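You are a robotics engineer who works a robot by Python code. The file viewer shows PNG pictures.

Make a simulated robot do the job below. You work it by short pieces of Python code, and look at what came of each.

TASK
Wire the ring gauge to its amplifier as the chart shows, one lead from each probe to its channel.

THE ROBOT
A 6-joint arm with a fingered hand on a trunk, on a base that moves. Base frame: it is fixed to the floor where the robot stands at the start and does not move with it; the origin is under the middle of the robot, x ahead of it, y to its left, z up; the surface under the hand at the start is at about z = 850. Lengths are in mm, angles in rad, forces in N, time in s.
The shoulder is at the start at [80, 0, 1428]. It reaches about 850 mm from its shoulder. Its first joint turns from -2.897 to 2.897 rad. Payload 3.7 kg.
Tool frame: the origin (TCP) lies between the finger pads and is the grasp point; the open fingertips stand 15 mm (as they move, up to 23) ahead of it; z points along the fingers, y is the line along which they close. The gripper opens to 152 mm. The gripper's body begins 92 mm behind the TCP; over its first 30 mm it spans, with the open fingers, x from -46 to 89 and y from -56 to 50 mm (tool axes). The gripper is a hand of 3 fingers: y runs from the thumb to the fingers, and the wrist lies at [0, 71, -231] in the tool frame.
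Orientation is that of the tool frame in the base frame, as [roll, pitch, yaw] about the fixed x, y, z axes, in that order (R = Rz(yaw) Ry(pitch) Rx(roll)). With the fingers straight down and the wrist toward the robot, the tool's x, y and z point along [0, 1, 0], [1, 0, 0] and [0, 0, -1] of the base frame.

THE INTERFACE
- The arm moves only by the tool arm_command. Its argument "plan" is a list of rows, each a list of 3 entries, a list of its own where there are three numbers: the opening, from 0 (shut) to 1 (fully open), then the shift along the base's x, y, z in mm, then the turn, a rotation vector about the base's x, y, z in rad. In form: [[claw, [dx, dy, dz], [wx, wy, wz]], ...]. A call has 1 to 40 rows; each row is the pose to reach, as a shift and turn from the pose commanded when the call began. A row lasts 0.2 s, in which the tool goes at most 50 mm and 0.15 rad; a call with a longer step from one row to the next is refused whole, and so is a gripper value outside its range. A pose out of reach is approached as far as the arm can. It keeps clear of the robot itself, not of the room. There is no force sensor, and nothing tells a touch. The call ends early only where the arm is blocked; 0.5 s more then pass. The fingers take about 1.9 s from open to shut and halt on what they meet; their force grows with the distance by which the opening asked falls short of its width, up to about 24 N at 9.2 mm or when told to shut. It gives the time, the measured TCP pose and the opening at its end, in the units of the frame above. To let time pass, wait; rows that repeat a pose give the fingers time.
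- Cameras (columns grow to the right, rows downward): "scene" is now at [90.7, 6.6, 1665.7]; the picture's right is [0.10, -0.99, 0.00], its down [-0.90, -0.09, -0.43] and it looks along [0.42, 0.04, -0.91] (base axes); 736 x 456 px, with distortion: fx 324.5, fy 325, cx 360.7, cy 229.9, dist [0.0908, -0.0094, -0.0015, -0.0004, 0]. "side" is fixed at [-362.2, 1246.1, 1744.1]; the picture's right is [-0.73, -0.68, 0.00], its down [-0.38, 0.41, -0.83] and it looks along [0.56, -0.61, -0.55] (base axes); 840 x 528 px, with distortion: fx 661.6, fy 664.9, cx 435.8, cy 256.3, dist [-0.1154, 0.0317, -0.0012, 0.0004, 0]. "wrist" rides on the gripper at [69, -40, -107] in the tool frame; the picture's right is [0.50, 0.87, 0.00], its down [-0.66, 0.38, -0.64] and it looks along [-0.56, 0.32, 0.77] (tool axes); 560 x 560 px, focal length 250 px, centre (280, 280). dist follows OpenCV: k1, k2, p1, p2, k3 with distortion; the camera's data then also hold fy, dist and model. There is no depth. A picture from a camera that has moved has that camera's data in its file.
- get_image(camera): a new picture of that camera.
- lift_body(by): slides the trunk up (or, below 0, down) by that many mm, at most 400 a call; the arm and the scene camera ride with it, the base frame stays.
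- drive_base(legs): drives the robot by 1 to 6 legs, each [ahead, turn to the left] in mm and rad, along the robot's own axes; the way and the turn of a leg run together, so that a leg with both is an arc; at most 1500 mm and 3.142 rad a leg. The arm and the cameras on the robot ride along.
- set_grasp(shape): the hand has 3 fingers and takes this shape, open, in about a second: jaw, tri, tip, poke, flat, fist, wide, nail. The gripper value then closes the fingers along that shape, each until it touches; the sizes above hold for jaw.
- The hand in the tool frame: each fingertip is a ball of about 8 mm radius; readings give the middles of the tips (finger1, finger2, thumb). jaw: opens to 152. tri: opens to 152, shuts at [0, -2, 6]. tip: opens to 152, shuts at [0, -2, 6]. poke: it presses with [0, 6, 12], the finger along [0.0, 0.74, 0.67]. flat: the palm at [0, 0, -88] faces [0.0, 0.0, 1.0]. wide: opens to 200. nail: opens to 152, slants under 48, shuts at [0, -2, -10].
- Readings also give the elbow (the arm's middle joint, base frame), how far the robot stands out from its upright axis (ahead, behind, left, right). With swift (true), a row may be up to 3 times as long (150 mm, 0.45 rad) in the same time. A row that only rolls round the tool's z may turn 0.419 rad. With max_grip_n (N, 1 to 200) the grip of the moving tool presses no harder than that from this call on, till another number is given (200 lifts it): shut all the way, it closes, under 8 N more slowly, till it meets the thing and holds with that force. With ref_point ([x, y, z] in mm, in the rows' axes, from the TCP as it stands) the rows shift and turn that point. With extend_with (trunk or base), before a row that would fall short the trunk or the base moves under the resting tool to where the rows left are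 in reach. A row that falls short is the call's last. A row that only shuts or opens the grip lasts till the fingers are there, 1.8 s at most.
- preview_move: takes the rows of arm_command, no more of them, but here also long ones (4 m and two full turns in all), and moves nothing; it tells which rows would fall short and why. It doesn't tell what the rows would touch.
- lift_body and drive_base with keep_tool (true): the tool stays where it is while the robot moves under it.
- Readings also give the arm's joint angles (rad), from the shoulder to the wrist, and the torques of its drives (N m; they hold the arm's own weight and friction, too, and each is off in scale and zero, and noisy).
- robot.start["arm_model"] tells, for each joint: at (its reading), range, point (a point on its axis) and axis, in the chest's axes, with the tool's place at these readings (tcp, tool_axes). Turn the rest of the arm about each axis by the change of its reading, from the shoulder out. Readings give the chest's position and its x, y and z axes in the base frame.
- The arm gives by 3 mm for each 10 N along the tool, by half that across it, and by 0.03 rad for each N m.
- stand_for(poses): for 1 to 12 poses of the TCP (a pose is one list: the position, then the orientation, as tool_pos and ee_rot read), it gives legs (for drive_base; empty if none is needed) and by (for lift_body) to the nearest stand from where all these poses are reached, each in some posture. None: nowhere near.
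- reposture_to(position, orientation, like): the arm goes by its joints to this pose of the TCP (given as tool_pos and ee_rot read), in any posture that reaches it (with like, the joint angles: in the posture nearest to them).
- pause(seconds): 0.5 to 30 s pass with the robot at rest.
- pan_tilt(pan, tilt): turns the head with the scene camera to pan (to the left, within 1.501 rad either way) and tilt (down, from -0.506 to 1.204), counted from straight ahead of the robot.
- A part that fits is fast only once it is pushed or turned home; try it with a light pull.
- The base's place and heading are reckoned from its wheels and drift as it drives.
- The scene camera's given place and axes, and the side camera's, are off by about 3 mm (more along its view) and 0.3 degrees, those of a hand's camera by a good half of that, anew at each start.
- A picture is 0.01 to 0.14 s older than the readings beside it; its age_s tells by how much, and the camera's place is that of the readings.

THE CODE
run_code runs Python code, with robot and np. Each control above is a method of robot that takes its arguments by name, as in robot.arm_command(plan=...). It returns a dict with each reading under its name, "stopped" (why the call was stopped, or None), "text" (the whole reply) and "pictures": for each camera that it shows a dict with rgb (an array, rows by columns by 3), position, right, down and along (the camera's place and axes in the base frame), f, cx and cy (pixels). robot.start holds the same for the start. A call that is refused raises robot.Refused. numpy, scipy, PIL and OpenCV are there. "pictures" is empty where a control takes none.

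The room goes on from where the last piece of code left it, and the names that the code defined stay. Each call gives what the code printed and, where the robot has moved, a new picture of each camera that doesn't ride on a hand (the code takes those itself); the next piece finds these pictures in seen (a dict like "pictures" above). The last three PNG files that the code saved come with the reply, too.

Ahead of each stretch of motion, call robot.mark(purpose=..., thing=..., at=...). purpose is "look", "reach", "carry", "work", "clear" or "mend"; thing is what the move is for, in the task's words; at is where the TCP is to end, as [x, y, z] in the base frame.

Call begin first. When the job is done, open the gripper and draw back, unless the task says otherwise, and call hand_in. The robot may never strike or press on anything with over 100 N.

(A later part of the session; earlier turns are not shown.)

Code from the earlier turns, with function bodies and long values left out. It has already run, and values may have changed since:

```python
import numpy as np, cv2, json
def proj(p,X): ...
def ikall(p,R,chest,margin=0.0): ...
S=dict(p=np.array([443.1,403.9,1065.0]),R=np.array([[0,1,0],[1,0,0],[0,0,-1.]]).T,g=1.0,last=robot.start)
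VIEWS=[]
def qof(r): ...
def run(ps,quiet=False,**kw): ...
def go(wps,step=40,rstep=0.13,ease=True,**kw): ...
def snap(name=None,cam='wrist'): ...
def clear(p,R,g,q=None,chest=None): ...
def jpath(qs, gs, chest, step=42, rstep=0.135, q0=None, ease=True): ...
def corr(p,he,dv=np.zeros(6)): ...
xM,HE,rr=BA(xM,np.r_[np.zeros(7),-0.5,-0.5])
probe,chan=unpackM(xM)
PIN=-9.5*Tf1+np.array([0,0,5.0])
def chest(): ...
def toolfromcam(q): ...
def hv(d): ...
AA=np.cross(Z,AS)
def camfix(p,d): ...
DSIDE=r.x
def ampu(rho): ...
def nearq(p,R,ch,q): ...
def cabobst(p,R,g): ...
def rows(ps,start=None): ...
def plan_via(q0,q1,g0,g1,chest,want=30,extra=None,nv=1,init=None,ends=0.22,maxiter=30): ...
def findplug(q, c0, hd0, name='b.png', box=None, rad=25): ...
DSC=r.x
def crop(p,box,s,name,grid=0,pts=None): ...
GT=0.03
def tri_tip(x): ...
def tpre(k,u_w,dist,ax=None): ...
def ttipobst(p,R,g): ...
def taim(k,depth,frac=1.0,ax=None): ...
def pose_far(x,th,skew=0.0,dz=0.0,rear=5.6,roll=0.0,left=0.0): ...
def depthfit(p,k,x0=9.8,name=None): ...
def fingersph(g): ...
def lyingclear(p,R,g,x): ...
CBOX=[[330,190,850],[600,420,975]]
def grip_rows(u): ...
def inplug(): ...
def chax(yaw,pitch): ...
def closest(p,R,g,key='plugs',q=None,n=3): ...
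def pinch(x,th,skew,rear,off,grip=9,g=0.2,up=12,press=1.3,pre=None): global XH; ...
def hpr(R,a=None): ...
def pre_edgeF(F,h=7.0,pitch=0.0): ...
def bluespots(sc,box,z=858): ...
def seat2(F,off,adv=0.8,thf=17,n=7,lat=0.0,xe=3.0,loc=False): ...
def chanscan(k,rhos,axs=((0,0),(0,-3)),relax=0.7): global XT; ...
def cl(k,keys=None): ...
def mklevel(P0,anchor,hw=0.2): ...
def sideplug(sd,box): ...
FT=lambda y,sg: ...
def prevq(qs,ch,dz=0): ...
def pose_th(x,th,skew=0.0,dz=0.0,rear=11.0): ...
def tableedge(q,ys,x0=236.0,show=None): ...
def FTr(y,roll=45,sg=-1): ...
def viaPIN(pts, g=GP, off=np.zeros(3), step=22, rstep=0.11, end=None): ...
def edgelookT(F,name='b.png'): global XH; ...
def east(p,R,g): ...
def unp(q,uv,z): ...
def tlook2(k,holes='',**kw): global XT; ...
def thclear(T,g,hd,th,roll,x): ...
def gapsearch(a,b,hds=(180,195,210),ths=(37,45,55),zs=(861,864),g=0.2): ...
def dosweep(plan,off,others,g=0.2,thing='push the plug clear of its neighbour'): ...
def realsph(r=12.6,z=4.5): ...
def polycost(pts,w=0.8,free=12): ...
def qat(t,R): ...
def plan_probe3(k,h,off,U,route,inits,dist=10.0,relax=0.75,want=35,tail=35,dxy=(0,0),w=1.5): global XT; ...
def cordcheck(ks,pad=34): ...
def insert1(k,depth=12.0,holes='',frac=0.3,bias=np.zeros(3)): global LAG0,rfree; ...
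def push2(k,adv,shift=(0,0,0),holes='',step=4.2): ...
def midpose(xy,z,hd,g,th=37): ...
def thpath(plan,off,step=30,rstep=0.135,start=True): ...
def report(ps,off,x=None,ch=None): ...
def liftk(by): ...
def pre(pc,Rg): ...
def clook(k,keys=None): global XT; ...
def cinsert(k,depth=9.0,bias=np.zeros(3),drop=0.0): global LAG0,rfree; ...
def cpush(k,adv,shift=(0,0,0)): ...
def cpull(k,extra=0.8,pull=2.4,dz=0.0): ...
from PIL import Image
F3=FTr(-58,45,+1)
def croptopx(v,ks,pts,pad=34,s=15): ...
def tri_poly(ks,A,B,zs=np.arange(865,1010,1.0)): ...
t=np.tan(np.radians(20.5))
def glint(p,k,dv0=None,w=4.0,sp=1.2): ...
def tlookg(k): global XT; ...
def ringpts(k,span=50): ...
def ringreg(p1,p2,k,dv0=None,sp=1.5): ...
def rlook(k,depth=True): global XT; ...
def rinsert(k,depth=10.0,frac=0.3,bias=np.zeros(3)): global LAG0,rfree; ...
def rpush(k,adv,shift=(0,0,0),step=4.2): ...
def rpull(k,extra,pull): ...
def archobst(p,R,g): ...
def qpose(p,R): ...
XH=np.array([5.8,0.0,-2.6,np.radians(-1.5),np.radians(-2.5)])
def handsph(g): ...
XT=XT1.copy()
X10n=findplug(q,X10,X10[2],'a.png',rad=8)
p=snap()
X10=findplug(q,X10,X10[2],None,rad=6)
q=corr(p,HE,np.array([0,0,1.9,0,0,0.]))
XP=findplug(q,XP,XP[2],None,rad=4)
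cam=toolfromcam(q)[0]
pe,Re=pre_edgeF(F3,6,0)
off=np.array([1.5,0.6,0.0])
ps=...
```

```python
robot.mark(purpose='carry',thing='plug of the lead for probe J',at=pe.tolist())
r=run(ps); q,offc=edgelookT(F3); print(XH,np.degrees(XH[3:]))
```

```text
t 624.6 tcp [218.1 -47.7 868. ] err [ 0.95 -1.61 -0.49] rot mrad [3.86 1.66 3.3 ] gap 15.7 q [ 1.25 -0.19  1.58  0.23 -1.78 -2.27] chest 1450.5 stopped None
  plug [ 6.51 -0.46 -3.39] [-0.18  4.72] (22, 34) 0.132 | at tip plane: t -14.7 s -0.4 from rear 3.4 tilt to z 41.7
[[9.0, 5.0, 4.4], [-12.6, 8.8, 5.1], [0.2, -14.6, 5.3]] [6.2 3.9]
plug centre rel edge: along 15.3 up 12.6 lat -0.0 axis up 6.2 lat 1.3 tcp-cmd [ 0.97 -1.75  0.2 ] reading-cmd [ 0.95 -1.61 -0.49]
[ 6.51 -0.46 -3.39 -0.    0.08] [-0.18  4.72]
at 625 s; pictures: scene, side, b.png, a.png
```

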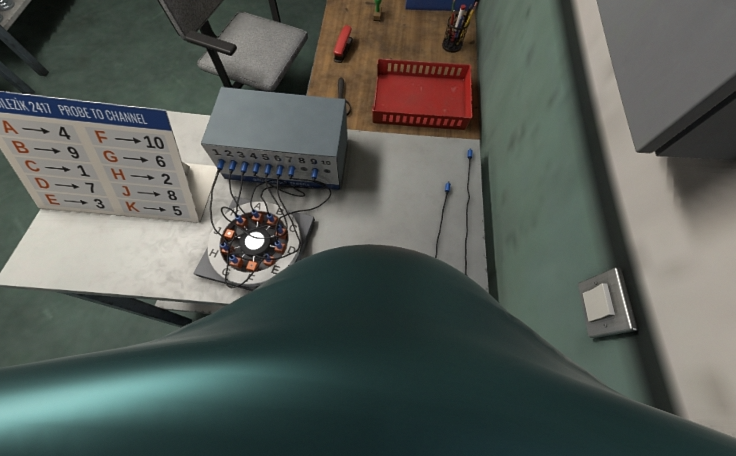

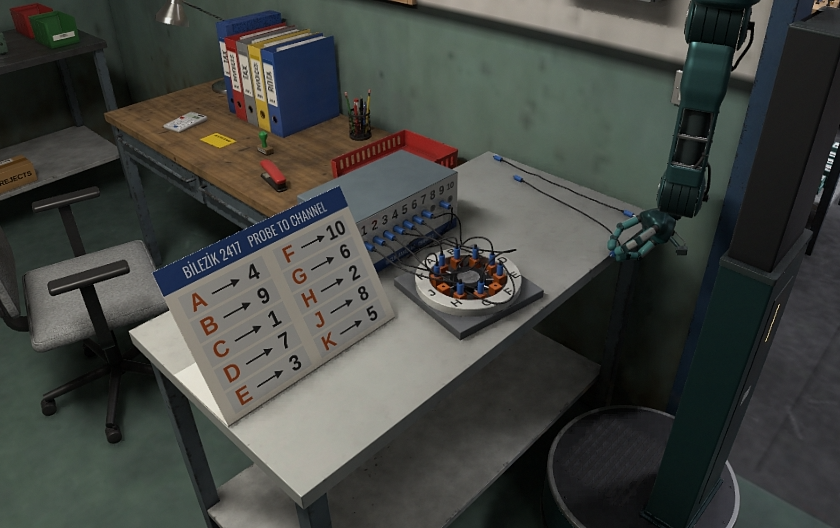

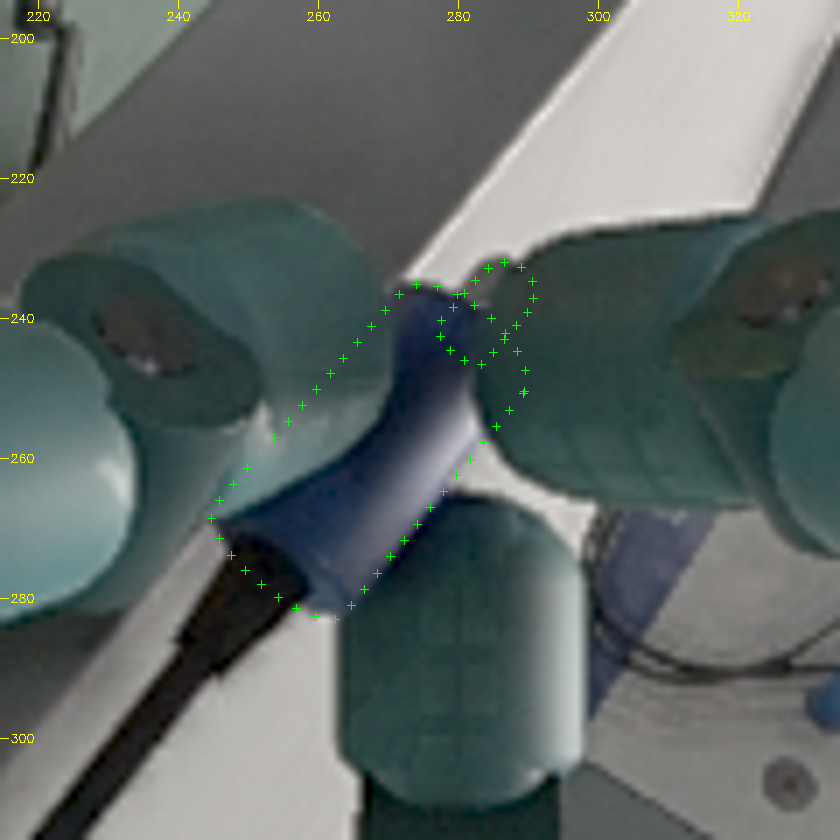

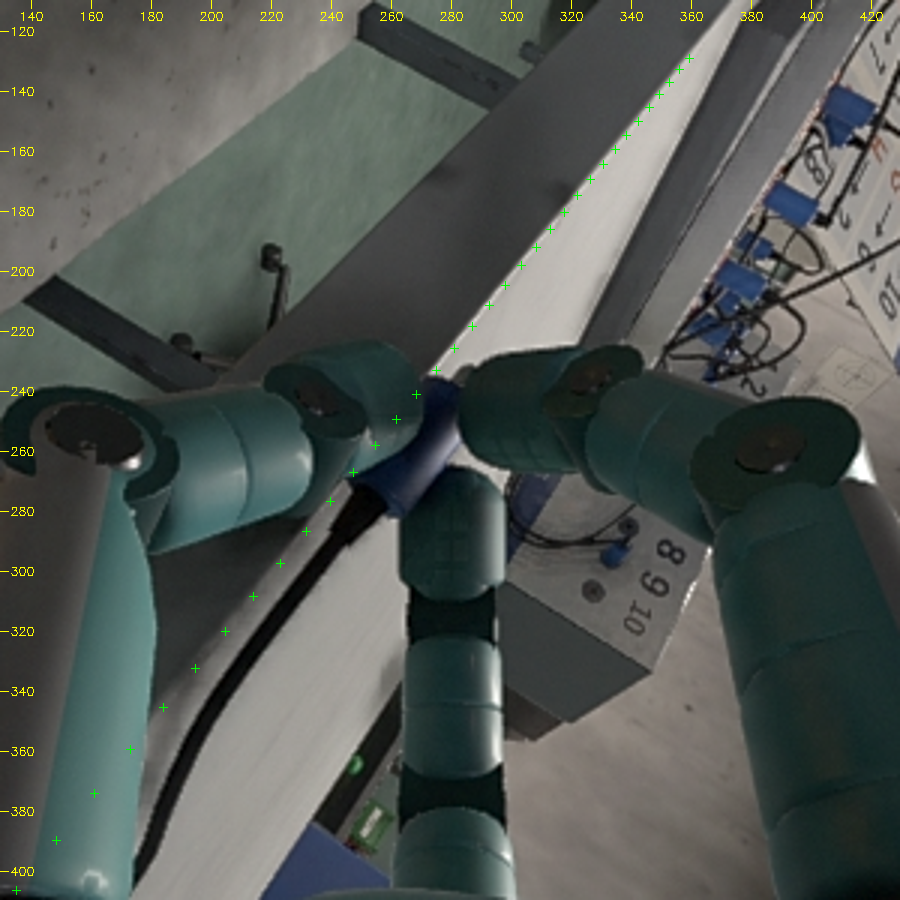

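```python
XH=np.array([6.3,-0.35,-3.2,0.0,np.radians(1.5)]); print(inplug())
off=np.array([1.0,-0.8,-0.3])
o=seat2(F3,off,adv=2.0,thf=21,n=7,lat=0.3)
print(XT); p=snap(); crop(p,(240,205,320,300),10,'c.png',10)
```

```text
(np.float64(6.214074912760817), np.float64(3.3638182142613844))
t 625.4 tcp [222.9 -44.9 862.9] err [ 1.24  0.51 -1.51] rot mrad [-0.95 -0.36 -2.85] gap 15.7 q [ 1.26 -0.19  1.57  0.24 -1.76 -2.25] chest 1451.6 stopped None
  off [ 1.  -0.8 -0.3] -> [ 1.05  0.16 -1.56] use [ 0.84 -0.8  -1.11]
t 627.0 tcp [229.8 -46.6 856.8] err [ 0.12 -0.07 -0.57] rot mrad [ 2.89 -5.1   0.08] gap 15.5 q [ 1.15  0.02  1.18  0.27 -1.79 -2.35] chest 1450.3 stopped None
[[10.8, 7.2, 5.4], [-12.9, 6.9, 6.1], [-0.2, -14.1, 4.8]]
  tripod centre [-1.5  -0.07] (tips [-0.96 -0.21] ) from rear 10.4 tilt to f1 22.5 side 0.6 tip [ 6.85  4.45 27.98] [19, 27, 3] mad 0.16 score 42 rim res -0.00
  tripod centre [-1.5  -0.21] (tips [-0.96 -0.21] ) from rear 10.5 tilt to f1 21.9 side 0.7 tip [ 6.63  4.15 27.98] [19, 26, 3] mad 0.17 score 40 rim res 0.10
  plug [18.7  6.5 -1. ] tips [[21.6, 19.8, -1.3], [14.8, 0.3, -13.0], [13.8, 1.1, 11.6]] tcp-cmd [ 0.85  0.44 -0.05] [[10.8, 7.2, 5.4], [-12.9, 6.9, 6.1], [-0.2, -14.1, 4.8]]
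[-1.5  -0.21 10.54  0.35  0.19]
at 627 s; pictures: scene, side, b.png, c.png
```

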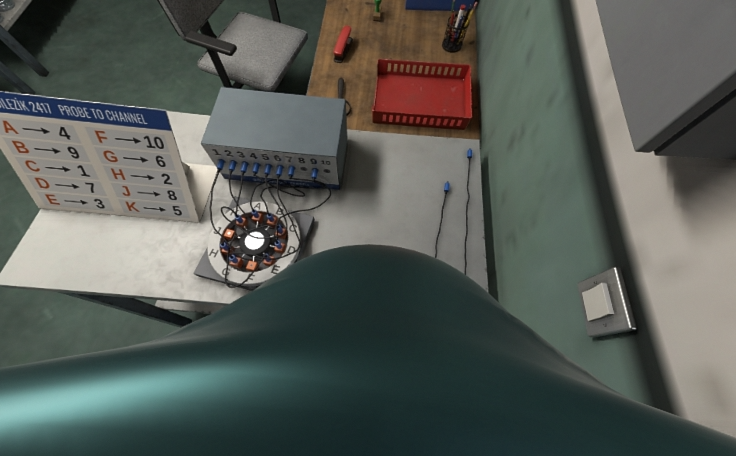

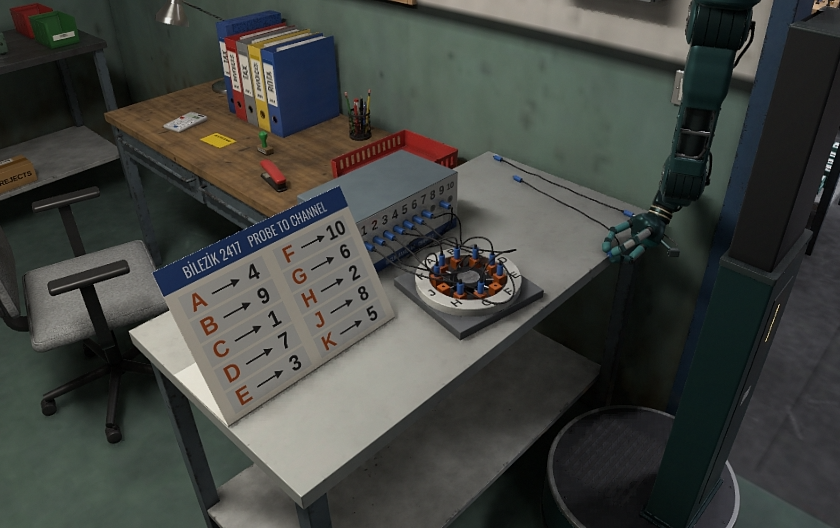

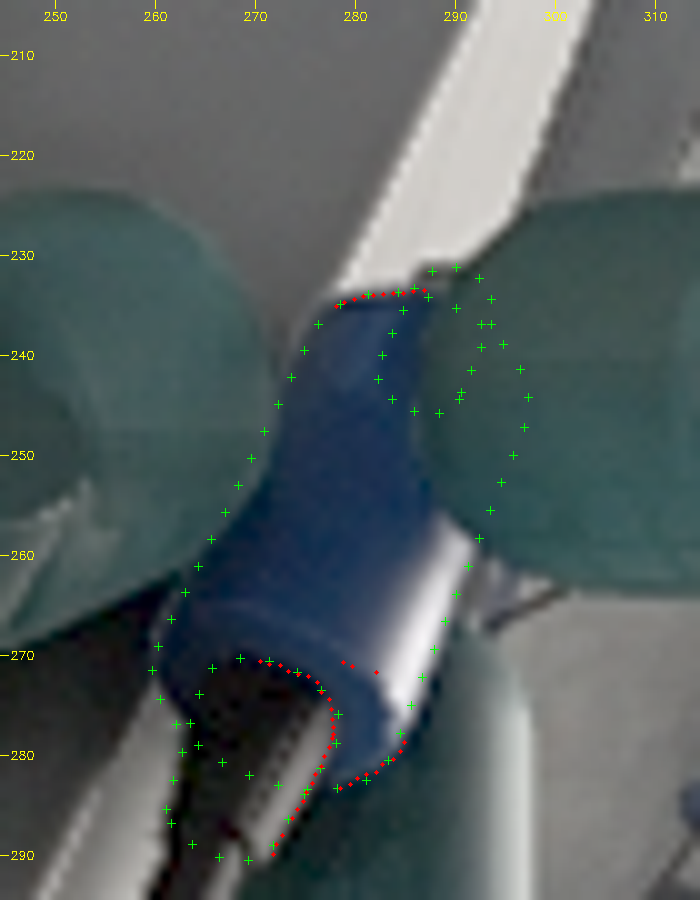

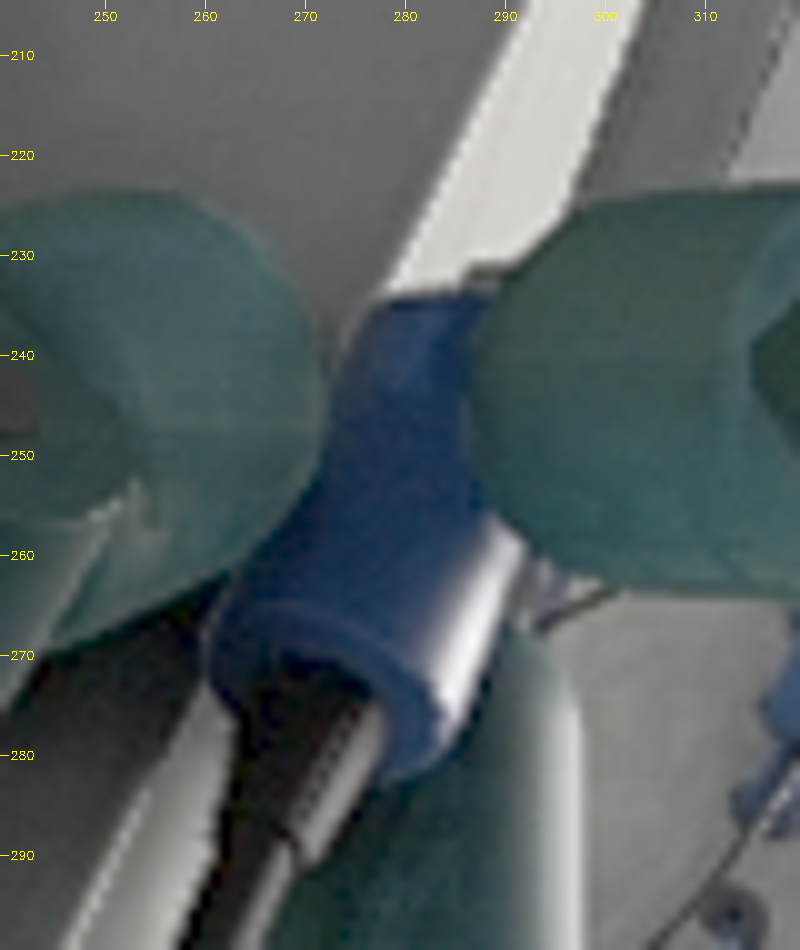

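```python
XT0=np.array([-1.3,-0.3,10.5,0.345,0.195]); XT=XT0*[0.4,0.4,1,0.78,0.78]
c1=np.array([(456,429,932),(429,421,930),(412,411,929),(399,401,926),(393,392,922),(389,385,919),(382,378,916),(376,372,913)],float); c2=np.array([(447,360,934),(449,365,951),(453,387,956),(450,394,946),(443,394,932),(437,386,921),(433,377,914),(427,364,908),(416,344,907)],float)
dens=lambda c:np.vstack([np.linspace(a,b,6) for a,b in zip(c,c[1:])])
def cordd(p,R,g,c):
    Hs=fingersph(g); P=Hs[:,:3]@R.T+p; return (np.linalg.norm(P[:,None]-dens(c)[None],axis=2).min(1)-Hs[:,3]).min()
for h in range(120,346,15):
    pk,Rk=tpre('J',hv(h),-9.8); s=[q for q in ikall(pk,Rk,chest()) if q[4]<0]
    print(h,np.round(s[0],2) if s else None,{a:round(b) for a,b in clear(pk,Rk,0.07,s[0] if s else None,chest()).items() if b<50},'open',round(clear(pk,Rk,0.16)['plugs']),'cords',round(cordd(pk,Rk,0.07,c1)),round(cordd(pk,Rk,0.07,c2)))
v=camfix(snap(cam='scene'),DSC); o_=bluespots(v,(420,165,460,200))
```

```text
120 None {'table': 45, 'gauge': 0, 'plugs': 12} open 9 cords 2 -3
135 None {'table': 45, 'gauge': 0, 'plugs': 17} open 14 cords 2 -1
150 None {'table': 45, 'gauge': 0, 'plugs': 9} open 9 cords 0 4
165 None {'table': 45, 'gauge': 0, 'plugs': 1} open -1 cords -2 5
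180 [-1.1   0.7   0.67 -0.82 -1.69 -0.86] {'table': 45, 'gauge': 0, 'plugs': -8} open -11 cords -7 3
195 [-1.1   0.54  0.97 -0.88 -1.59 -1.14] {'table': 45, 'gauge': 0, 'plugs': -9} open -11 cords -9 0
210 [-1.07  0.43  1.17 -0.86 -1.42 -1.39] {'table': 45, 'gauge': 0, 'plugs': 0} open -2 cords -8 -1
225 [-1.03  0.34  1.31 -0.79 -1.23 -1.64] {'table': 45, 'gauge': 0, 'plugs': 2} open -4 cords -9 -2
240 [-0.96  0.28  1.4  -0.63 -1.04 -1.94] {'table': 45, 'gauge': 0, 'plugs': 5} open 1 cords -8 -6
255 [-0.89  0.26  1.43 -0.38 -0.89 -2.3 ] {'table': 45, 'gauge': 0, 'plugs': 9} open 9 cords -7 -7
270 [-0.8   0.26  1.42 -0.04 -0.81 -2.75] {'table': 45, 'gauge': 0, 'plugs': 8} open 7 cords -9 -5
285 None {'table': 45, 'gauge': 0, 'plugs': 4} open 0 cords -10 -2
300 [-0.67  0.37  1.26  0.58 -0.94  2.69] {'table': 45, 'gauge': 0, 'plugs': 3} open -4 cords -6 -4
315 [-0.64  0.47  1.1   0.76 -1.08  2.36] {'table': 45, 'gauge': 0, 'plugs': -2} open -5 cords -2 -6
330 [-0.62  0.6   0.87  0.87 -1.21  2.08] {'table': 45, 'gauge': 0, 'plugs': -12} open -13 cords -7 -7
345 [-0.62  0.81  0.45  0.92 -1.28  1.74] {'table': 45, 'gauge': 0, 'chart': 49, 'plugs': -4} open -7 cords -9 -9
   [446.5 186.9] [ 637.2 -201. ] hd -4 34
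at 627 s; pictures: none, as the robot has not moved
```

```python
def scan8(X,k=8,rhos=(-75,-60,-45,-30,-15,0,15,30,45,60,75),axs=((0,0),)):
    global XT
    Xs=XT.copy(); XT=X
    for yw,pt in axs:
        ax=chax(yw,pt)
        for rho in rhos:
            pe,Re=tpre(k,ampu(rho),-9.8,ax); pk,Rk=tpre(k,ampu(rho),9,ax); s=ikall(pe,Re,chest(),0.03)
            print((yw,pt),rho,np.round(s[0][3:],2) if s else None,{a:round(b,1) for a,b in clear(pe,Re,0.07).items() if b<25},'pre',round(clear(pk,Rk,0.07)['plugs'],1),'open',round(clear(pe,Re,0.13)['plugs'],1),[(i,d) for i,_,d in closest(pe,Re,0.07,q=s[0] if s else None,n=4)[0]])
    XT=Xs
print('present grip'); scan8(XT0*[0.4,0.4,1,0.78,0.78])
t=np.tan(np.radians(10)); print('10 deg tilt'); scan8(np.array([-0.5,0,9.5,t*0.866,t*0.5]),rhos=(-60,-15,0,15,60))
```

```text
present grip
(0, 0) -75 [-0.91 -1.13  1.34] {'table': np.float64(23.3), 'amp': np.float64(-0.3), 'gauge': np.float64(-21.9), 'plugs': np.float64(-9.6)} pre -16.4 open -7.9 [(1, -9.6), (18, -5.7), (23, -4.5), (0, 0.0)]
(0, 0) -60 [-0.72 -1.05  1.28] {'amp': np.float64(-0.3), 'gauge': np.float64(4.2), 'plugs': np.float64(-4.5)} pre -15.8 open -4.5 [(22, -4.5), (1, -1.4), (0, 2.6), (18, 2.9)]
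(0, 0) -45 [-0.52 -0.93  1.24] {'amp': np.float64(-0.3), 'gauge': np.float64(16.4), 'plugs': np.float64(-0.4)} pre -2.0 open -3.0 [(7, -0.4), (6, 0.7), (22, 4.0), (0, 6.2)]
(0, 0) -30 [-0.29 -0.79  1.2 ] {'amp': np.float64(-0.3), 'gauge': np.float64(22.8), 'plugs': np.float64(-6.4)} pre 2.6 open -8.9 [(7, -6.4), (6, -0.5), (8, 6.0), (13, 8.8)]
(0, 0) -15 [ 0.01 -0.63  1.09] {'amp': np.float64(-0.3), 'plugs': np.float64(-8.2)} pre 3.3 open -9.9 [(7, -8.2), (6, 0.1), (13, 2.9), (8, 5.2)]
(0, 0) 0 [ 0.44 -0.5   0.84] {'amp': np.float64(-0.3), 'plugs': np.float64(-3.7)} pre 5.3 open -3.7 [(13, -3.7), (7, -3.5), (12, 2.2), (6, 2.5)]
(0, 0) 15 [ 1.07 -0.43  0.39] {'amp': np.float64(-0.3), 'plugs': np.float64(-8.6)} pre 2.9 open -10.1 [(13, -8.6), (12, -0.2), (7, 3.0), (14, 5.0)]
(0, 0) 30 [ 1.72 -0.51 -0.09] {'amp': np.float64(-0.3), 'plugs': np.float64(-6.6)} pre 2.3 open -9.0 [(13, -6.6), (12, -0.8), (14, 5.9), (7, 8.8)]
(0, 0) 45 [ 2.17 -0.71 -0.37] {'amp': np.float64(-0.3), 'plugs': np.float64(-0.4)} pre 3.7 open -3.1 [(13, -0.4), (12, 0.5), (0, 6.5), (1, 7.0)]
(0, 0) 60 [ 2.48 -1.   -0.51] {'amp': np.float64(-0.3), 'plugs': np.float64(-1.0)} pre 3.3 open 0.6 [(1, -1.0), (0, 2.9), (12, 3.4), (13, 5.9)]
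Traceback (most recent call last):
  File "code602", line 10, in <module>
    print('present grip'); scan8(XT0*[0.4,0.4,1,0.78,0.78])
                           ~~~~~^^^^^^^^^^^^^^^^^^^^^^^^^^^
  File "code602", line 8, in scan8
    print((yw,pt),rho,np.round(s[0][3:],2) if s else None,{a:round(b,1) for a,b in clear(pe,Re,0.07).items() if b<25},'pre',round(clear(pk,Rk,0.07)['plugs'],1),'open',round(clear(pe,Re,0.13)['plugs'],1),[(i,d) for i,_,d in closest(pe,Re,0.07,q=s[0] if s else None,n=4)[0]])
                                                                                                                                                                                                                               ~~~~~~~^^^^^^^^^^^^^^^^^^^^^^^^^^^^^^^^^^^^^^
  File "code301", line 3, in closest
    q=nearq(p,R,chest(),qof(S['last']) if q is None else q); _,_,pts,_=fk(q,chest(),True); W=p+R@WT
  File "code61", line 3, in nearq
    s=ikall(p,R,ch); assert s,('no ik',p,ch); return min(s,key=lambda x:np.abs(x-q).dot([1,1,1,1,1,1]))
                            ^
AssertionError: ('no ik', array([579.79, 207.78, 945.03]), array([   0. ,    0. , 1450.3]))
at 627 s; pictures: none, as the robot has not moved
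```

```python
XR=XT0*[0.4,0.4,1,0.78,0.78]
def scan8(X,k=8,rhos=(50,55,60),axs=((0,0),)):
    global XT
    Xs=XT.copy(); XT=X
    for yw,pt in axs:
        ax=chax(yw,pt)
        for rho in rhos:
            pe,Re=tpre(k,ampu(rho),-9.8,ax); pk,Rk=tpre(k,ampu(rho),9,ax); s=ikall(pe,Re,chest(),0.03)
            if not s: print((yw,pt),rho,'no ik'); continue
            print((yw,pt),rho,np.round(s[0],2),{a:round(float(b),1) for a,b in clear(pe,Re,0.07,s[0],chest()).items() if b<40},'pre',round(clear(pk,Rk,0.07)['plugs'],1),'open',round(clear(pe,Re,0.13)['plugs'],1),[(i,d) for i,_,d in closest(pe,Re,0.07,q=s[0],n=3)[0]])
    XT=Xs
scan8(XR,axs=((0,0),(0,3),(-2,3),(-2,5),(2,4)))
vs=camfix(snap(cam='scene'),DSC); vd=camfix(snap(cam='side'),DSIDE)
for v,nm,box in ((vs,'a.png',(270,150,350,230)),(vd,'b.png',(410,180,490,260))):
    v=dict(v); v['rgb']=np.clip((v['rgb'].astype(float)/255)**0.6*255,0,255).astype(np.uint8); crop(v,box,12,nm,10,proj(v,np.array([chan[8]-AA*t for t in range(0,61,10)])))
```

```text
(0, 0) 50 [-0.3   0.16  0.92  2.29 -0.79 -0.43] {'amp': -0.3, 'gauge': 34.8, 'plugs': 1.4} pre 4.5 open -1.8 [(12, 1.4), (13, 1.9), (1, 4.4)]
(0, 0) 55 [-0.3   0.19  0.82  2.39 -0.89 -0.48] {'amp': -0.3, 'gauge': 33.2, 'plugs': 1.7} pre 4.4 open -0.3 [(1, 1.7), (12, 2.4), (13, 4.0)]
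(0, 0) 60 [-0.3   0.23  0.71  2.48 -1.   -0.51] {'amp': -0.3, 'gauge': 30.8, 'plugs': -1.0} pre 3.3 open 0.6 [(1, -1.0), (0, 2.9), (12, 3.4)]
(0, 3) 50 [-0.3   0.14  1.01  2.2  -0.73 -0.29] {'amp': -0.9, 'gauge': 40.0, 'plugs': 1.7} pre 5.2 open -1.3 [(12, 1.7), (13, 2.9), (1, 5.4)]
(0, 3) 55 [-0.3   0.16  0.93  2.32 -0.81 -0.35] {'amp': -0.8, 'gauge': 37.4, 'plugs': 2.7} pre 5.0 open 0.2 [(12, 2.7), (1, 2.8), (0, 4.3)]
(0, 3) 60 [-0.3   0.19  0.84  2.42 -0.9  -0.4 ] {'amp': -0.8, 'gauge': 34.9, 'plugs': 0.1} pre 3.8 open 0.9 [(1, 0.1), (0, 3.1), (12, 3.8)]
(-2, 3) 50 [-0.33  0.13  1.01  2.27 -0.68 -0.35] {'amp': -0.5, 'gauge': 37.4, 'plugs': 1.1} pre 4.0 open -1.8 [(12, 1.1), (13, 1.9), (1, 5.7)]
(-2, 3) 55 [-0.33  0.15  0.94  2.38 -0.77 -0.41] {'amp': -0.4, 'gauge': 34.8, 'plugs': 2.2} pre 5.1 open -0.3 [(12, 2.2), (1, 3.0), (13, 3.9)]
(-2, 3) 60 [-0.33  0.18  0.85  2.49 -0.86 -0.45] {'amp': -0.3, 'gauge': 32.2, 'plugs': 0.3} pre 4.8 open 1.1 [(1, 0.3), (12, 3.3), (0, 3.4)]
(-2, 5) 50 [-0.33  0.12  1.06  2.2  -0.64 -0.25] {'amp': -0.8, 'plugs': 1.4} pre 4.5 open -1.5 [(12, 1.4), (13, 2.5), (0, 5.9)]
(-2, 5) 55 [-0.33  0.14  0.99  2.33 -0.72 -0.32] {'amp': -0.7, 'gauge': 38.0, 'plugs': 2.4} pre 5.5 open 0.1 [(12, 2.4), (1, 3.7), (13, 4.5)]
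(-2, 5) 60 [-0.33  0.16  0.92  2.45 -0.8  -0.38] {'amp': -0.6, 'gauge': 35.4, 'plugs': 1.0} pre 5.2 open 1.3 [(1, 1.0), (0, 3.6), (12, 3.6)]
(2, 4) 50 [-0.27  0.14  1.02  2.11 -0.76 -0.2 ] {'amp': -1.5, 'plugs': 2.4} pre 5.5 open -0.6 [(12, 2.4), (13, 4.2), (0, 5.3)]
(2, 4) 55 [-0.27  0.16  0.95  2.23 -0.83 -0.26] {'amp': -1.4, 'plugs': 2.9} pre 4.3 open 0.9 [(1, 2.9), (12, 3.4), (0, 4.0)]
(2, 4) 60 [-0.27  0.18  0.86  2.34 -0.91 -0.31] {'amp': -1.4, 'gauge': 39.1, 'plugs': 0.2} pre 3.1 open 0.7 [(1, 0.2), (0, 2.8), (12, 4.5)]
at 627 s; pictures: a.png, b.png
```

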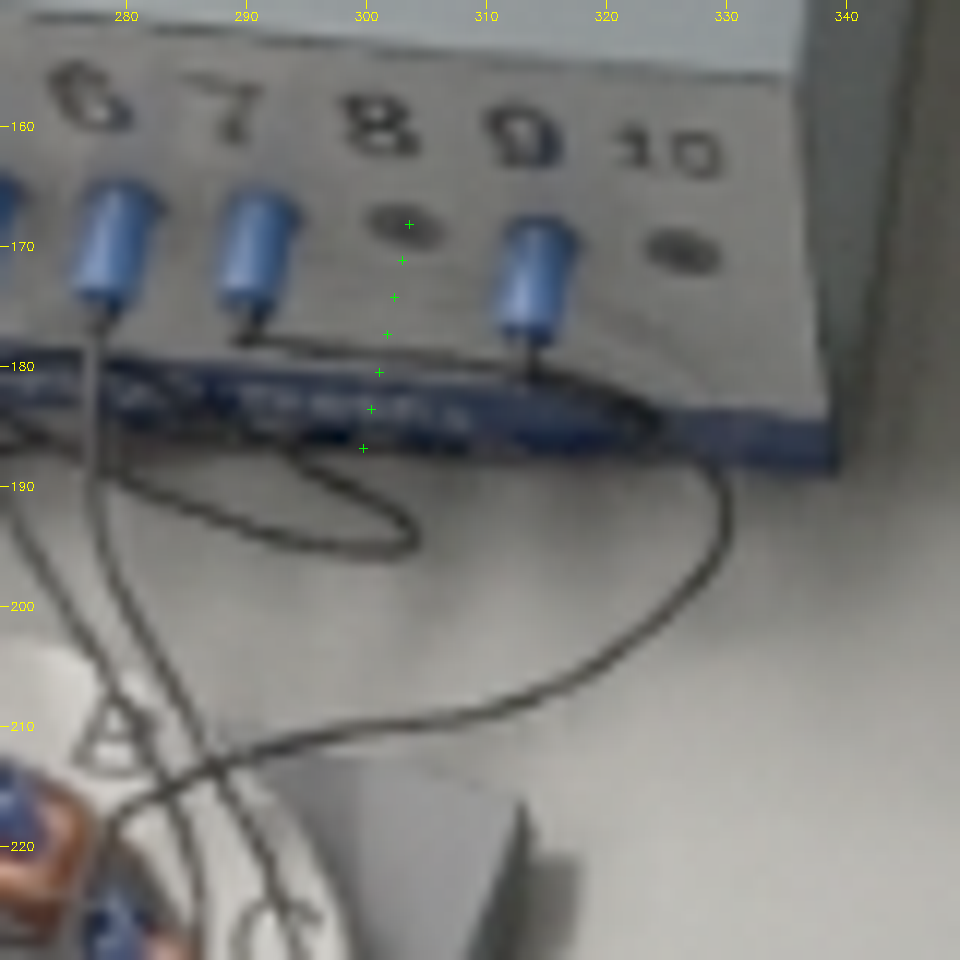

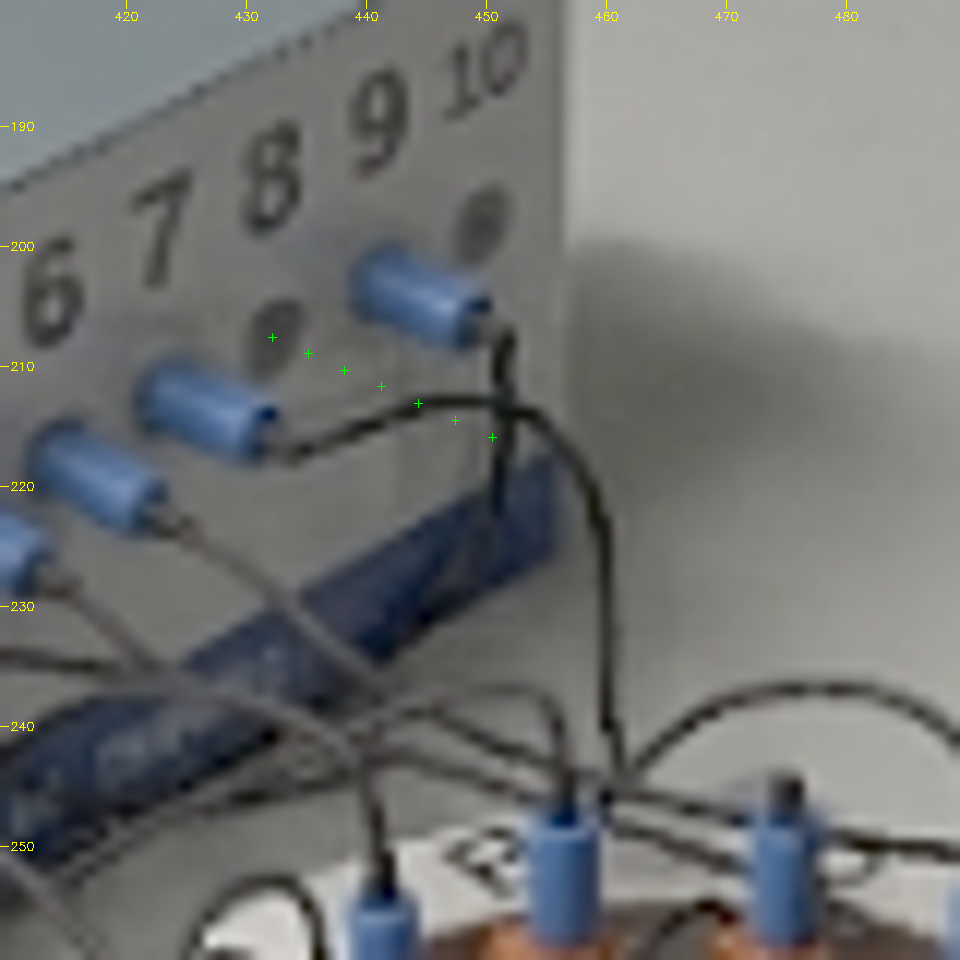

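```python
def plan_chan3(k,rho,ax,off,U,inits,tails=((-16,-4,42),(-5,-1,18)),dist=9.0,relax=0.78,want=35):
    global XT
    g=grip_rows(U); XT=XT0*[0.4,0.4,1,relax,relax]; ch=chest()
    pk,Rk=tpre(k,ampu(rho),dist,ax); pk=pk-off
    ql=[]; qq_=qof(S['last'])
    for p_,R_,_ in g: qq_=nearq(p_,R_,ch,qq_); ql.append(qq_)
    qu=nearq(g[-1][0]+[-1,6,26],S['R'],ch,qq_)
    q1=[s for s in ikall(pk,Rk,ch) if s[4]<0][0]; qt=[nearq(pk+np.array(t,float),Rk,ch,q1) for t in tails]
    init=[qu+(qt[0]-qu)*f for f in inits]
    ex=lambda p,R,g:{**cabobst(p,R,g),'tip':ttipobst(p,R,g)['tip']+8}
    v=plan_via(qu,qt[0],GT,GT,ch,want=want,nv=len(init),extra=ex,ends=0.15,init=init)
    keep=S['g']; S['g']=GT; qs=[qu]+v+qt+[q1]; ps,Q=jpath(qs,[GT]*len(qs),ch,q0=ql[-1],step=42,rstep=0.14); S['g']=keep; ps[-1]=(pk,Rk,GT)
    for (p_,R_,g_),q_ in zip(ps,Q):
        t=p_+R_@tri_tip(XT)[0]; print('  ',t.round().astype(int),np.round(hpr(R_)),{a:int(b) for a,b in {**clear(p_,R_,GT,q_,ch),**ex(p_,R_,GT)}.items() if b<35},q_.round(2))
    ps=g+ps; print('  ',robot.preview_move(plan=rows(ps))['text'].split('\n')[0]); return ps
AX8=chax(0,3); CBOX[0][1]=150
ps=plan_chan3(8,55,AX8,np.array([1.0,0,-0.5]),F3['U'],(0.33,0.67)); print(len(ps))
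```

```text
[226 -13 878] [102. -12.  46.] {'table': 8} [ 1.16 -0.03  1.32  0.26 -1.9  -2.34]
   [239  -4 896] [99. -9. 47.] {'table': 15} [ 1.15 -0.11  1.52  0.32 -1.94 -2.25]
   [264  16 923] [93. -8. 50.] {'table': 29} [ 1.12 -0.2   1.7   0.43 -1.95 -2.1 ]
   [288  34 955] [ 89. -11.  53.] {} [ 1.08 -0.27  1.82  0.56 -1.95 -1.94]
   [316  46 982] [ 85. -18.  54.] {} [ 1.01 -0.27  1.82  0.7  -1.94 -1.77]
   [ 342   59 1002] [ 82. -25.  53.] {} [ 0.92 -0.27  1.78  0.84 -1.9  -1.62]
   [ 365   73 1016] [ 79. -33.  51.] {} [ 0.82 -0.26  1.72  0.96 -1.84 -1.48]
   [ 386   85 1028] [ 74. -40.  47.] {} [ 0.72 -0.25  1.66  1.08 -1.77 -1.36]
   [ 405   96 1036] [ 68. -45.  40.] {} [ 0.62 -0.24  1.61  1.19 -1.69 -1.25]
   [ 423  105 1041] [ 60. -50.  31.] {} [ 0.53 -0.22  1.55  1.29 -1.62 -1.14]
   [ 441  113 1044] [ 49. -53.  19.] {} [ 0.44 -0.21  1.51  1.39 -1.54 -1.04]
   [ 458  120 1046] [ 37. -54.   6.] {} [ 0.35 -0.2   1.48  1.48 -1.46 -0.93]
   [ 476  126 1047] [ 25. -53.  -6.] {'cab': 33} [ 0.26 -0.19  1.46  1.57 -1.38 -0.82]
   [ 495  133 1044] [ 15. -50. -17.] {'cab': 34} [ 0.17 -0.17  1.45  1.64 -1.28 -0.7 ]
   [ 512  141 1039] [  6. -45. -26.] {'cab': 28} [ 0.08 -0.16  1.44  1.71 -1.17 -0.59]
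   [ 527  151 1031] [360. -39. -33.] {'cab': 24} [-0.01 -0.15  1.43  1.78 -1.06 -0.48]
   [ 539  162 1022] [355. -33. -39.] {'cab': 15} [-0.09 -0.13  1.42  1.84 -0.96 -0.38]
   [ 549  173 1012] [351. -26. -44.] {'cab': 5} [-0.17 -0.11  1.42  1.91 -0.86 -0.29]
   [ 556  186 1001] [348. -20. -48.] {'cab': -6} [-0.24 -0.09  1.4   1.97 -0.76 -0.2 ]
   [564 199 991] [346. -13. -52.] {'plugs': 32, 'cab': -18} [-0.3  -0.06  1.39  2.05 -0.68 -0.12]
   [578 207 983] [343.  -8. -56.] {'amp': 30, 'plugs': 26, 'cab': -22, 'tip': 29} [-0.32 -0.01  1.32  2.17 -0.66 -0.12]
   [587 209 956] [344.  -8. -56.] {'amp': 21, 'plugs': 12, 'cab': -43, 'tip': 20} [-0.32  0.06  1.12  2.27 -0.74 -0.28]
   [589 210 945] [344.  -8. -56.] {'amp': 19, 'gauge': 32, 'plugs': 5, 'cab': -47, 'tip': 17} [-0.32  0.09  1.03  2.32 -0.77 -0.34]
   every row is in reach
27
at 627 s; pictures: scene, side
```

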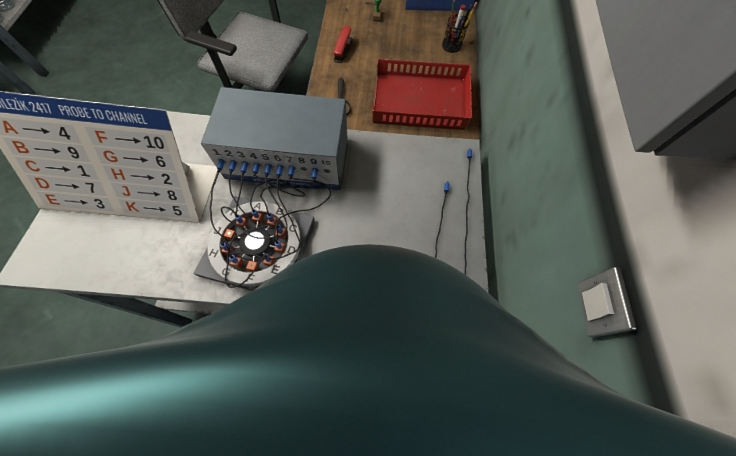

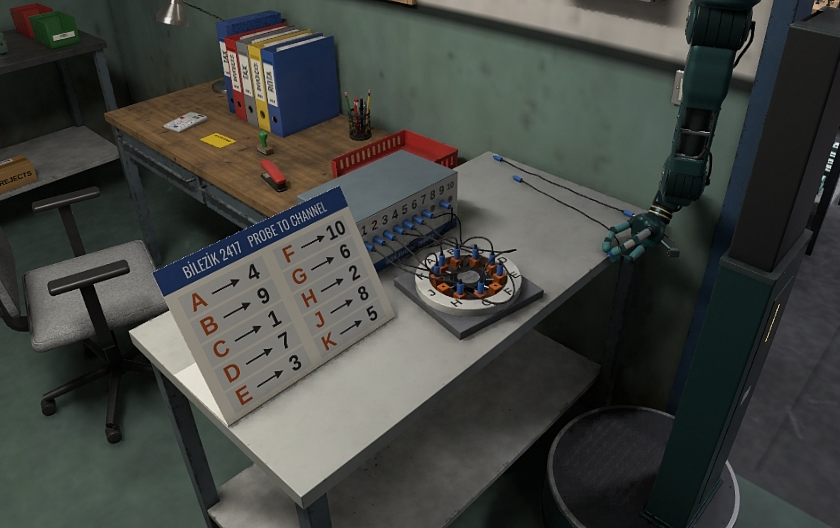

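```python
robot.mark(purpose='carry',thing='plug to channel 8',at=ps[-1][0].tolist())
r=run(ps,max_grip_n=18); print(r['fingertips'])
d,aw=clook(8)
p=VIEWS[-1]; Image.fromarray(p['rgb']).resize((1120,1120),Image.LANCZOS).save('c.png')
```

```text
t 633.1 tcp [561.6 208.4 948.5] err [1.49 0.29 0.37] rot mrad [ 0.77  0.91 -2.3 ] gap 14.3 q [-0.32  0.09  1.03  2.32 -0.77 -0.34] chest 1450.3 stopped None
[[9.5, 6.7, 4.4], [-11.7, 7.3, 5.0], [-0.4, -12.8, 4.4]]
  loc: none
  tripod centre [-1.37 -0.3 ] (tips [-1.27 -0.08] ) from rear 10.6 tilt to f1 14.4 side 1.0 tip [ 4.15  2.4  28.9 ] [34, 30, 18] mad 0.16 score 70 rim res 0.08
  discs {5: (19, 0.14), 6: (29, 0.16), 7: (11, 0.11), 8: (50, 0.12), 10: (39, 0.06)} dv [-1.21 -0.82 -0.18  0.07 -0.01 -0.66]
  tip-hole lateral [-0.    0.56 -0.41] depth -9.75 tilt 4.8 deg [ 1.    0.05 -0.07] | tcp-cmd [ 0.69 -1.02 -0.29]
at 633 s; pictures: scene, side, b.png, c.png
```

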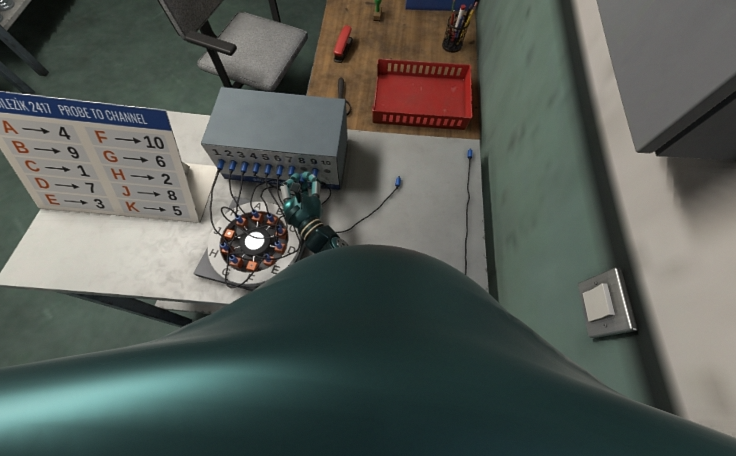

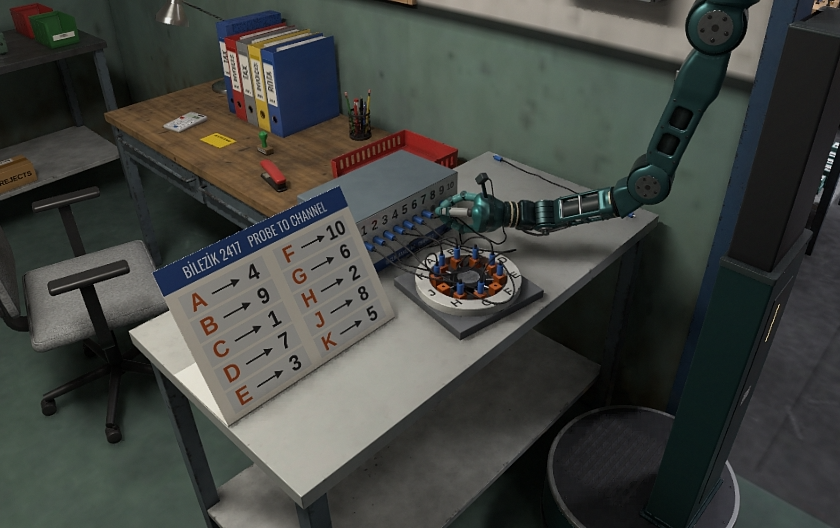

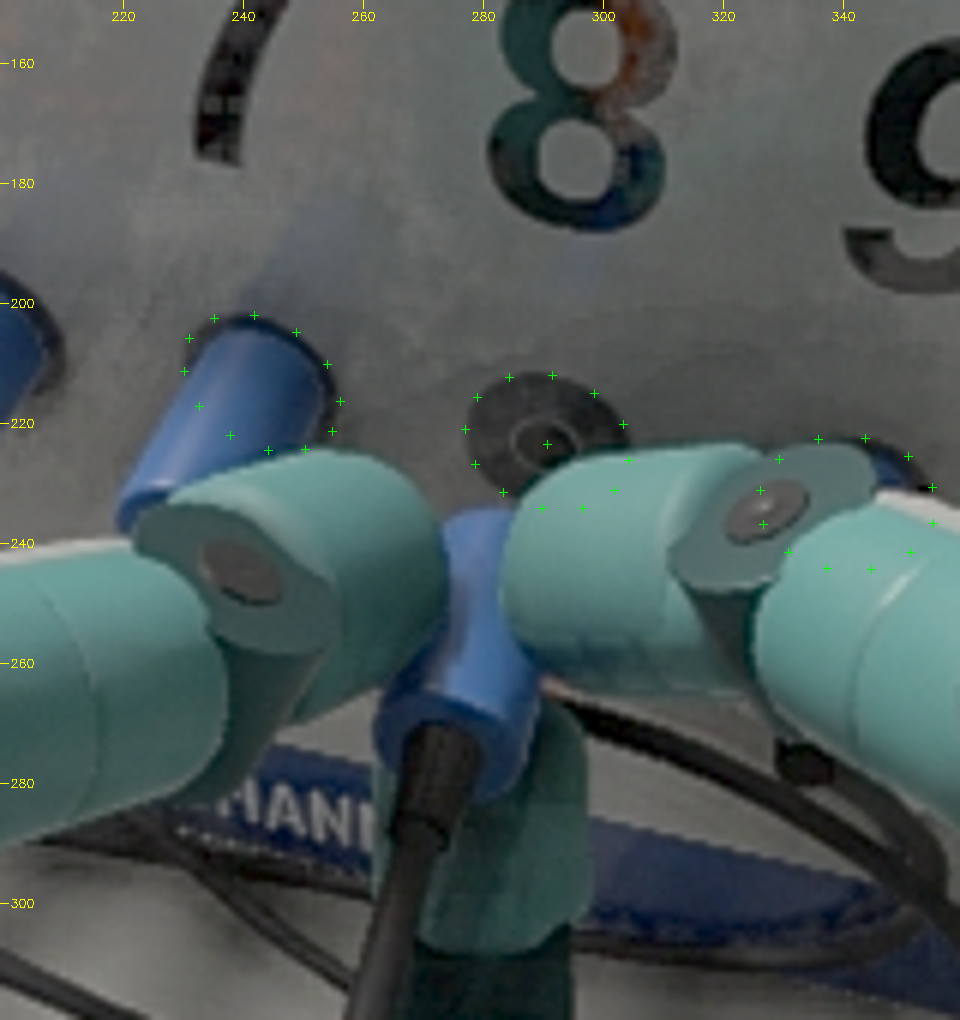

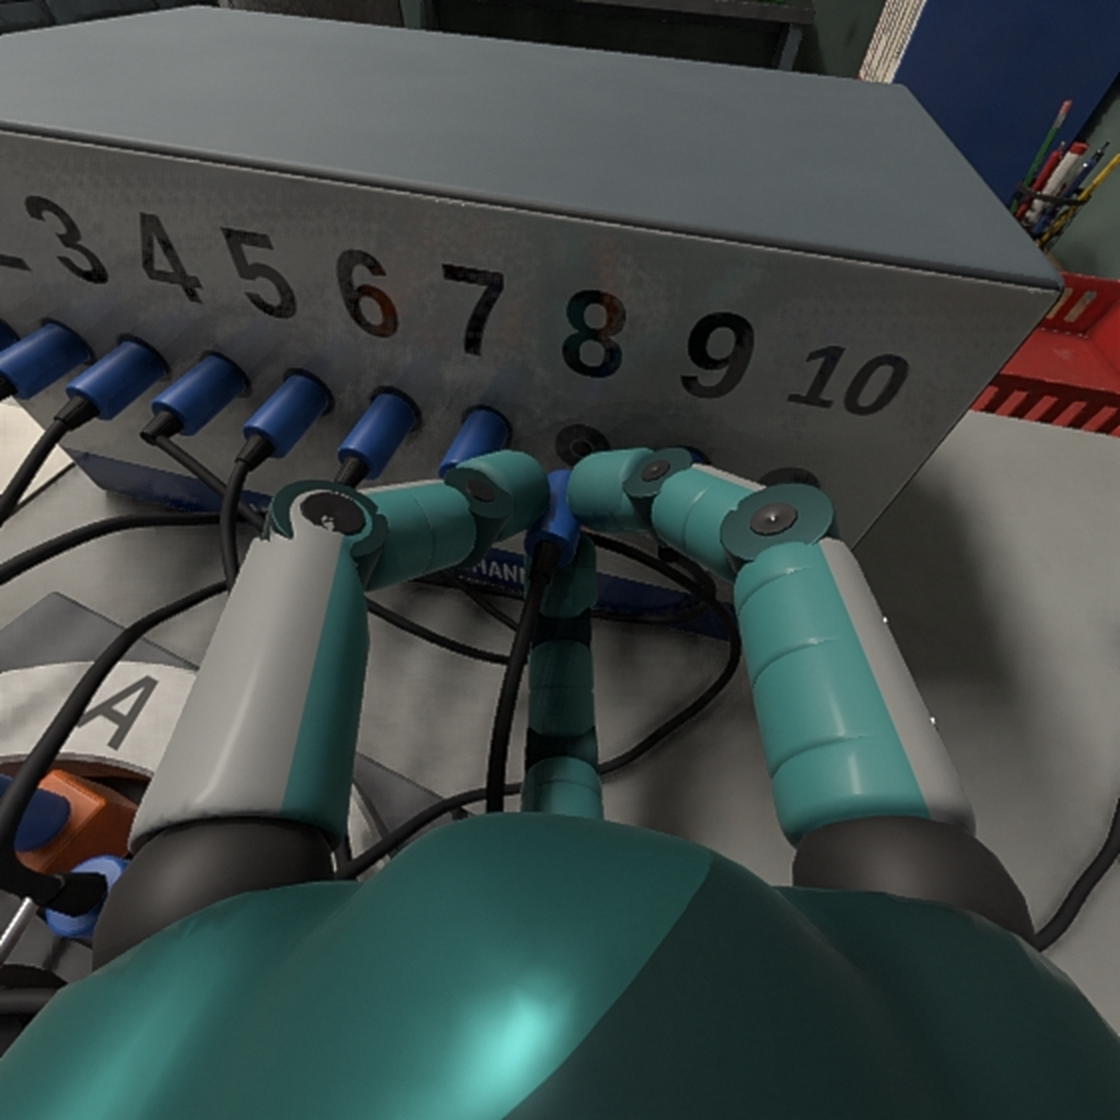

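```python
for k in (3,4,5,6): depthfit(p,k,x0=9.4)
pa,Ra=taim(8,-3.0,1.0,ax=chax(1.8,3)); pe,Re=taim(8,9.8,1.0,ax=chax(1.8,3)); o=S['true'][0]-S['p']; print(closest(pa+o,Ra,0.07,n=3)[0],closest(pe+o,Re,0.07,n=4)[0])
robot.mark(purpose='carry',thing='plug to channel 8',at=pa.tolist())
r=go([(pa,Ra,GT)],step=5,ease=False); d,aw=clook(8)
```

```text
socket 3 depth 8.33 tilt [-0.11  2.59] off [-0.06  0.14] [105, 16, 16] mad 0.21
  socket 4 depth 8.90 tilt [0.68 0.49] off [-0.15  0.23] [79, 19, 19] mad 0.18
  socket 5 depth 8.54 tilt [0.61 2.8 ] off [-0.1   0.14] [89, 15, 18] mad 0.15
  socket 6 depth 8.57 tilt [0.57 3.56] off [-0.1   0.09] [88, 14, 16] mad 0.12
[(0, [577.0, 196.0, 955.0], 3.7), (12, [570.0, 222.0, 954.0], 4.7), (1, [566.0, 182.0, 965.0], 5.7)] [(1, [578.0, 182.0, 965.0], 3.5), (0, [590.0, 196.0, 955.0], 3.7), (12, [583.0, 222.0, 954.0], 4.3), (13, [566.0, 230.0, 962.0], 5.7)]
t 633.7 tcp [566.2 209.6 947.8] err [-0.56  1.67 -0.23] rot mrad [3.22 5.6  3.75] gap 14.3 q [-0.32  0.12  0.98  2.36 -0.79 -0.39] chest 1450.2 stopped None
  loc: none
  tripod centre [-1.43 -0.42] (tips [-1.27 -0.08] ) from rear 10.6 tilt to f1 13.9 side 1.1 tip [ 3.94  2.12 28.95] [39, 24, 19] mad 0.16 score 68 rim res 0.06
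  discs {5: (22, 0.14), 6: (27, 0.21), 7: (10, 0.21), 8: (40, 0.1), 9: (8, 0.42), 10: (25, 0.08)} dv [-0.95 -0.5  -1.79  0.84  0.48 -0.57]
  tip-hole lateral [-0.    1.57 -1.18] depth -5.05 tilt 4.3 deg [ 1.    0.05 -0.06] | tcp-cmd [-1.28  0.   -1.32]
at 634 s; pictures: scene, side, b.png
```

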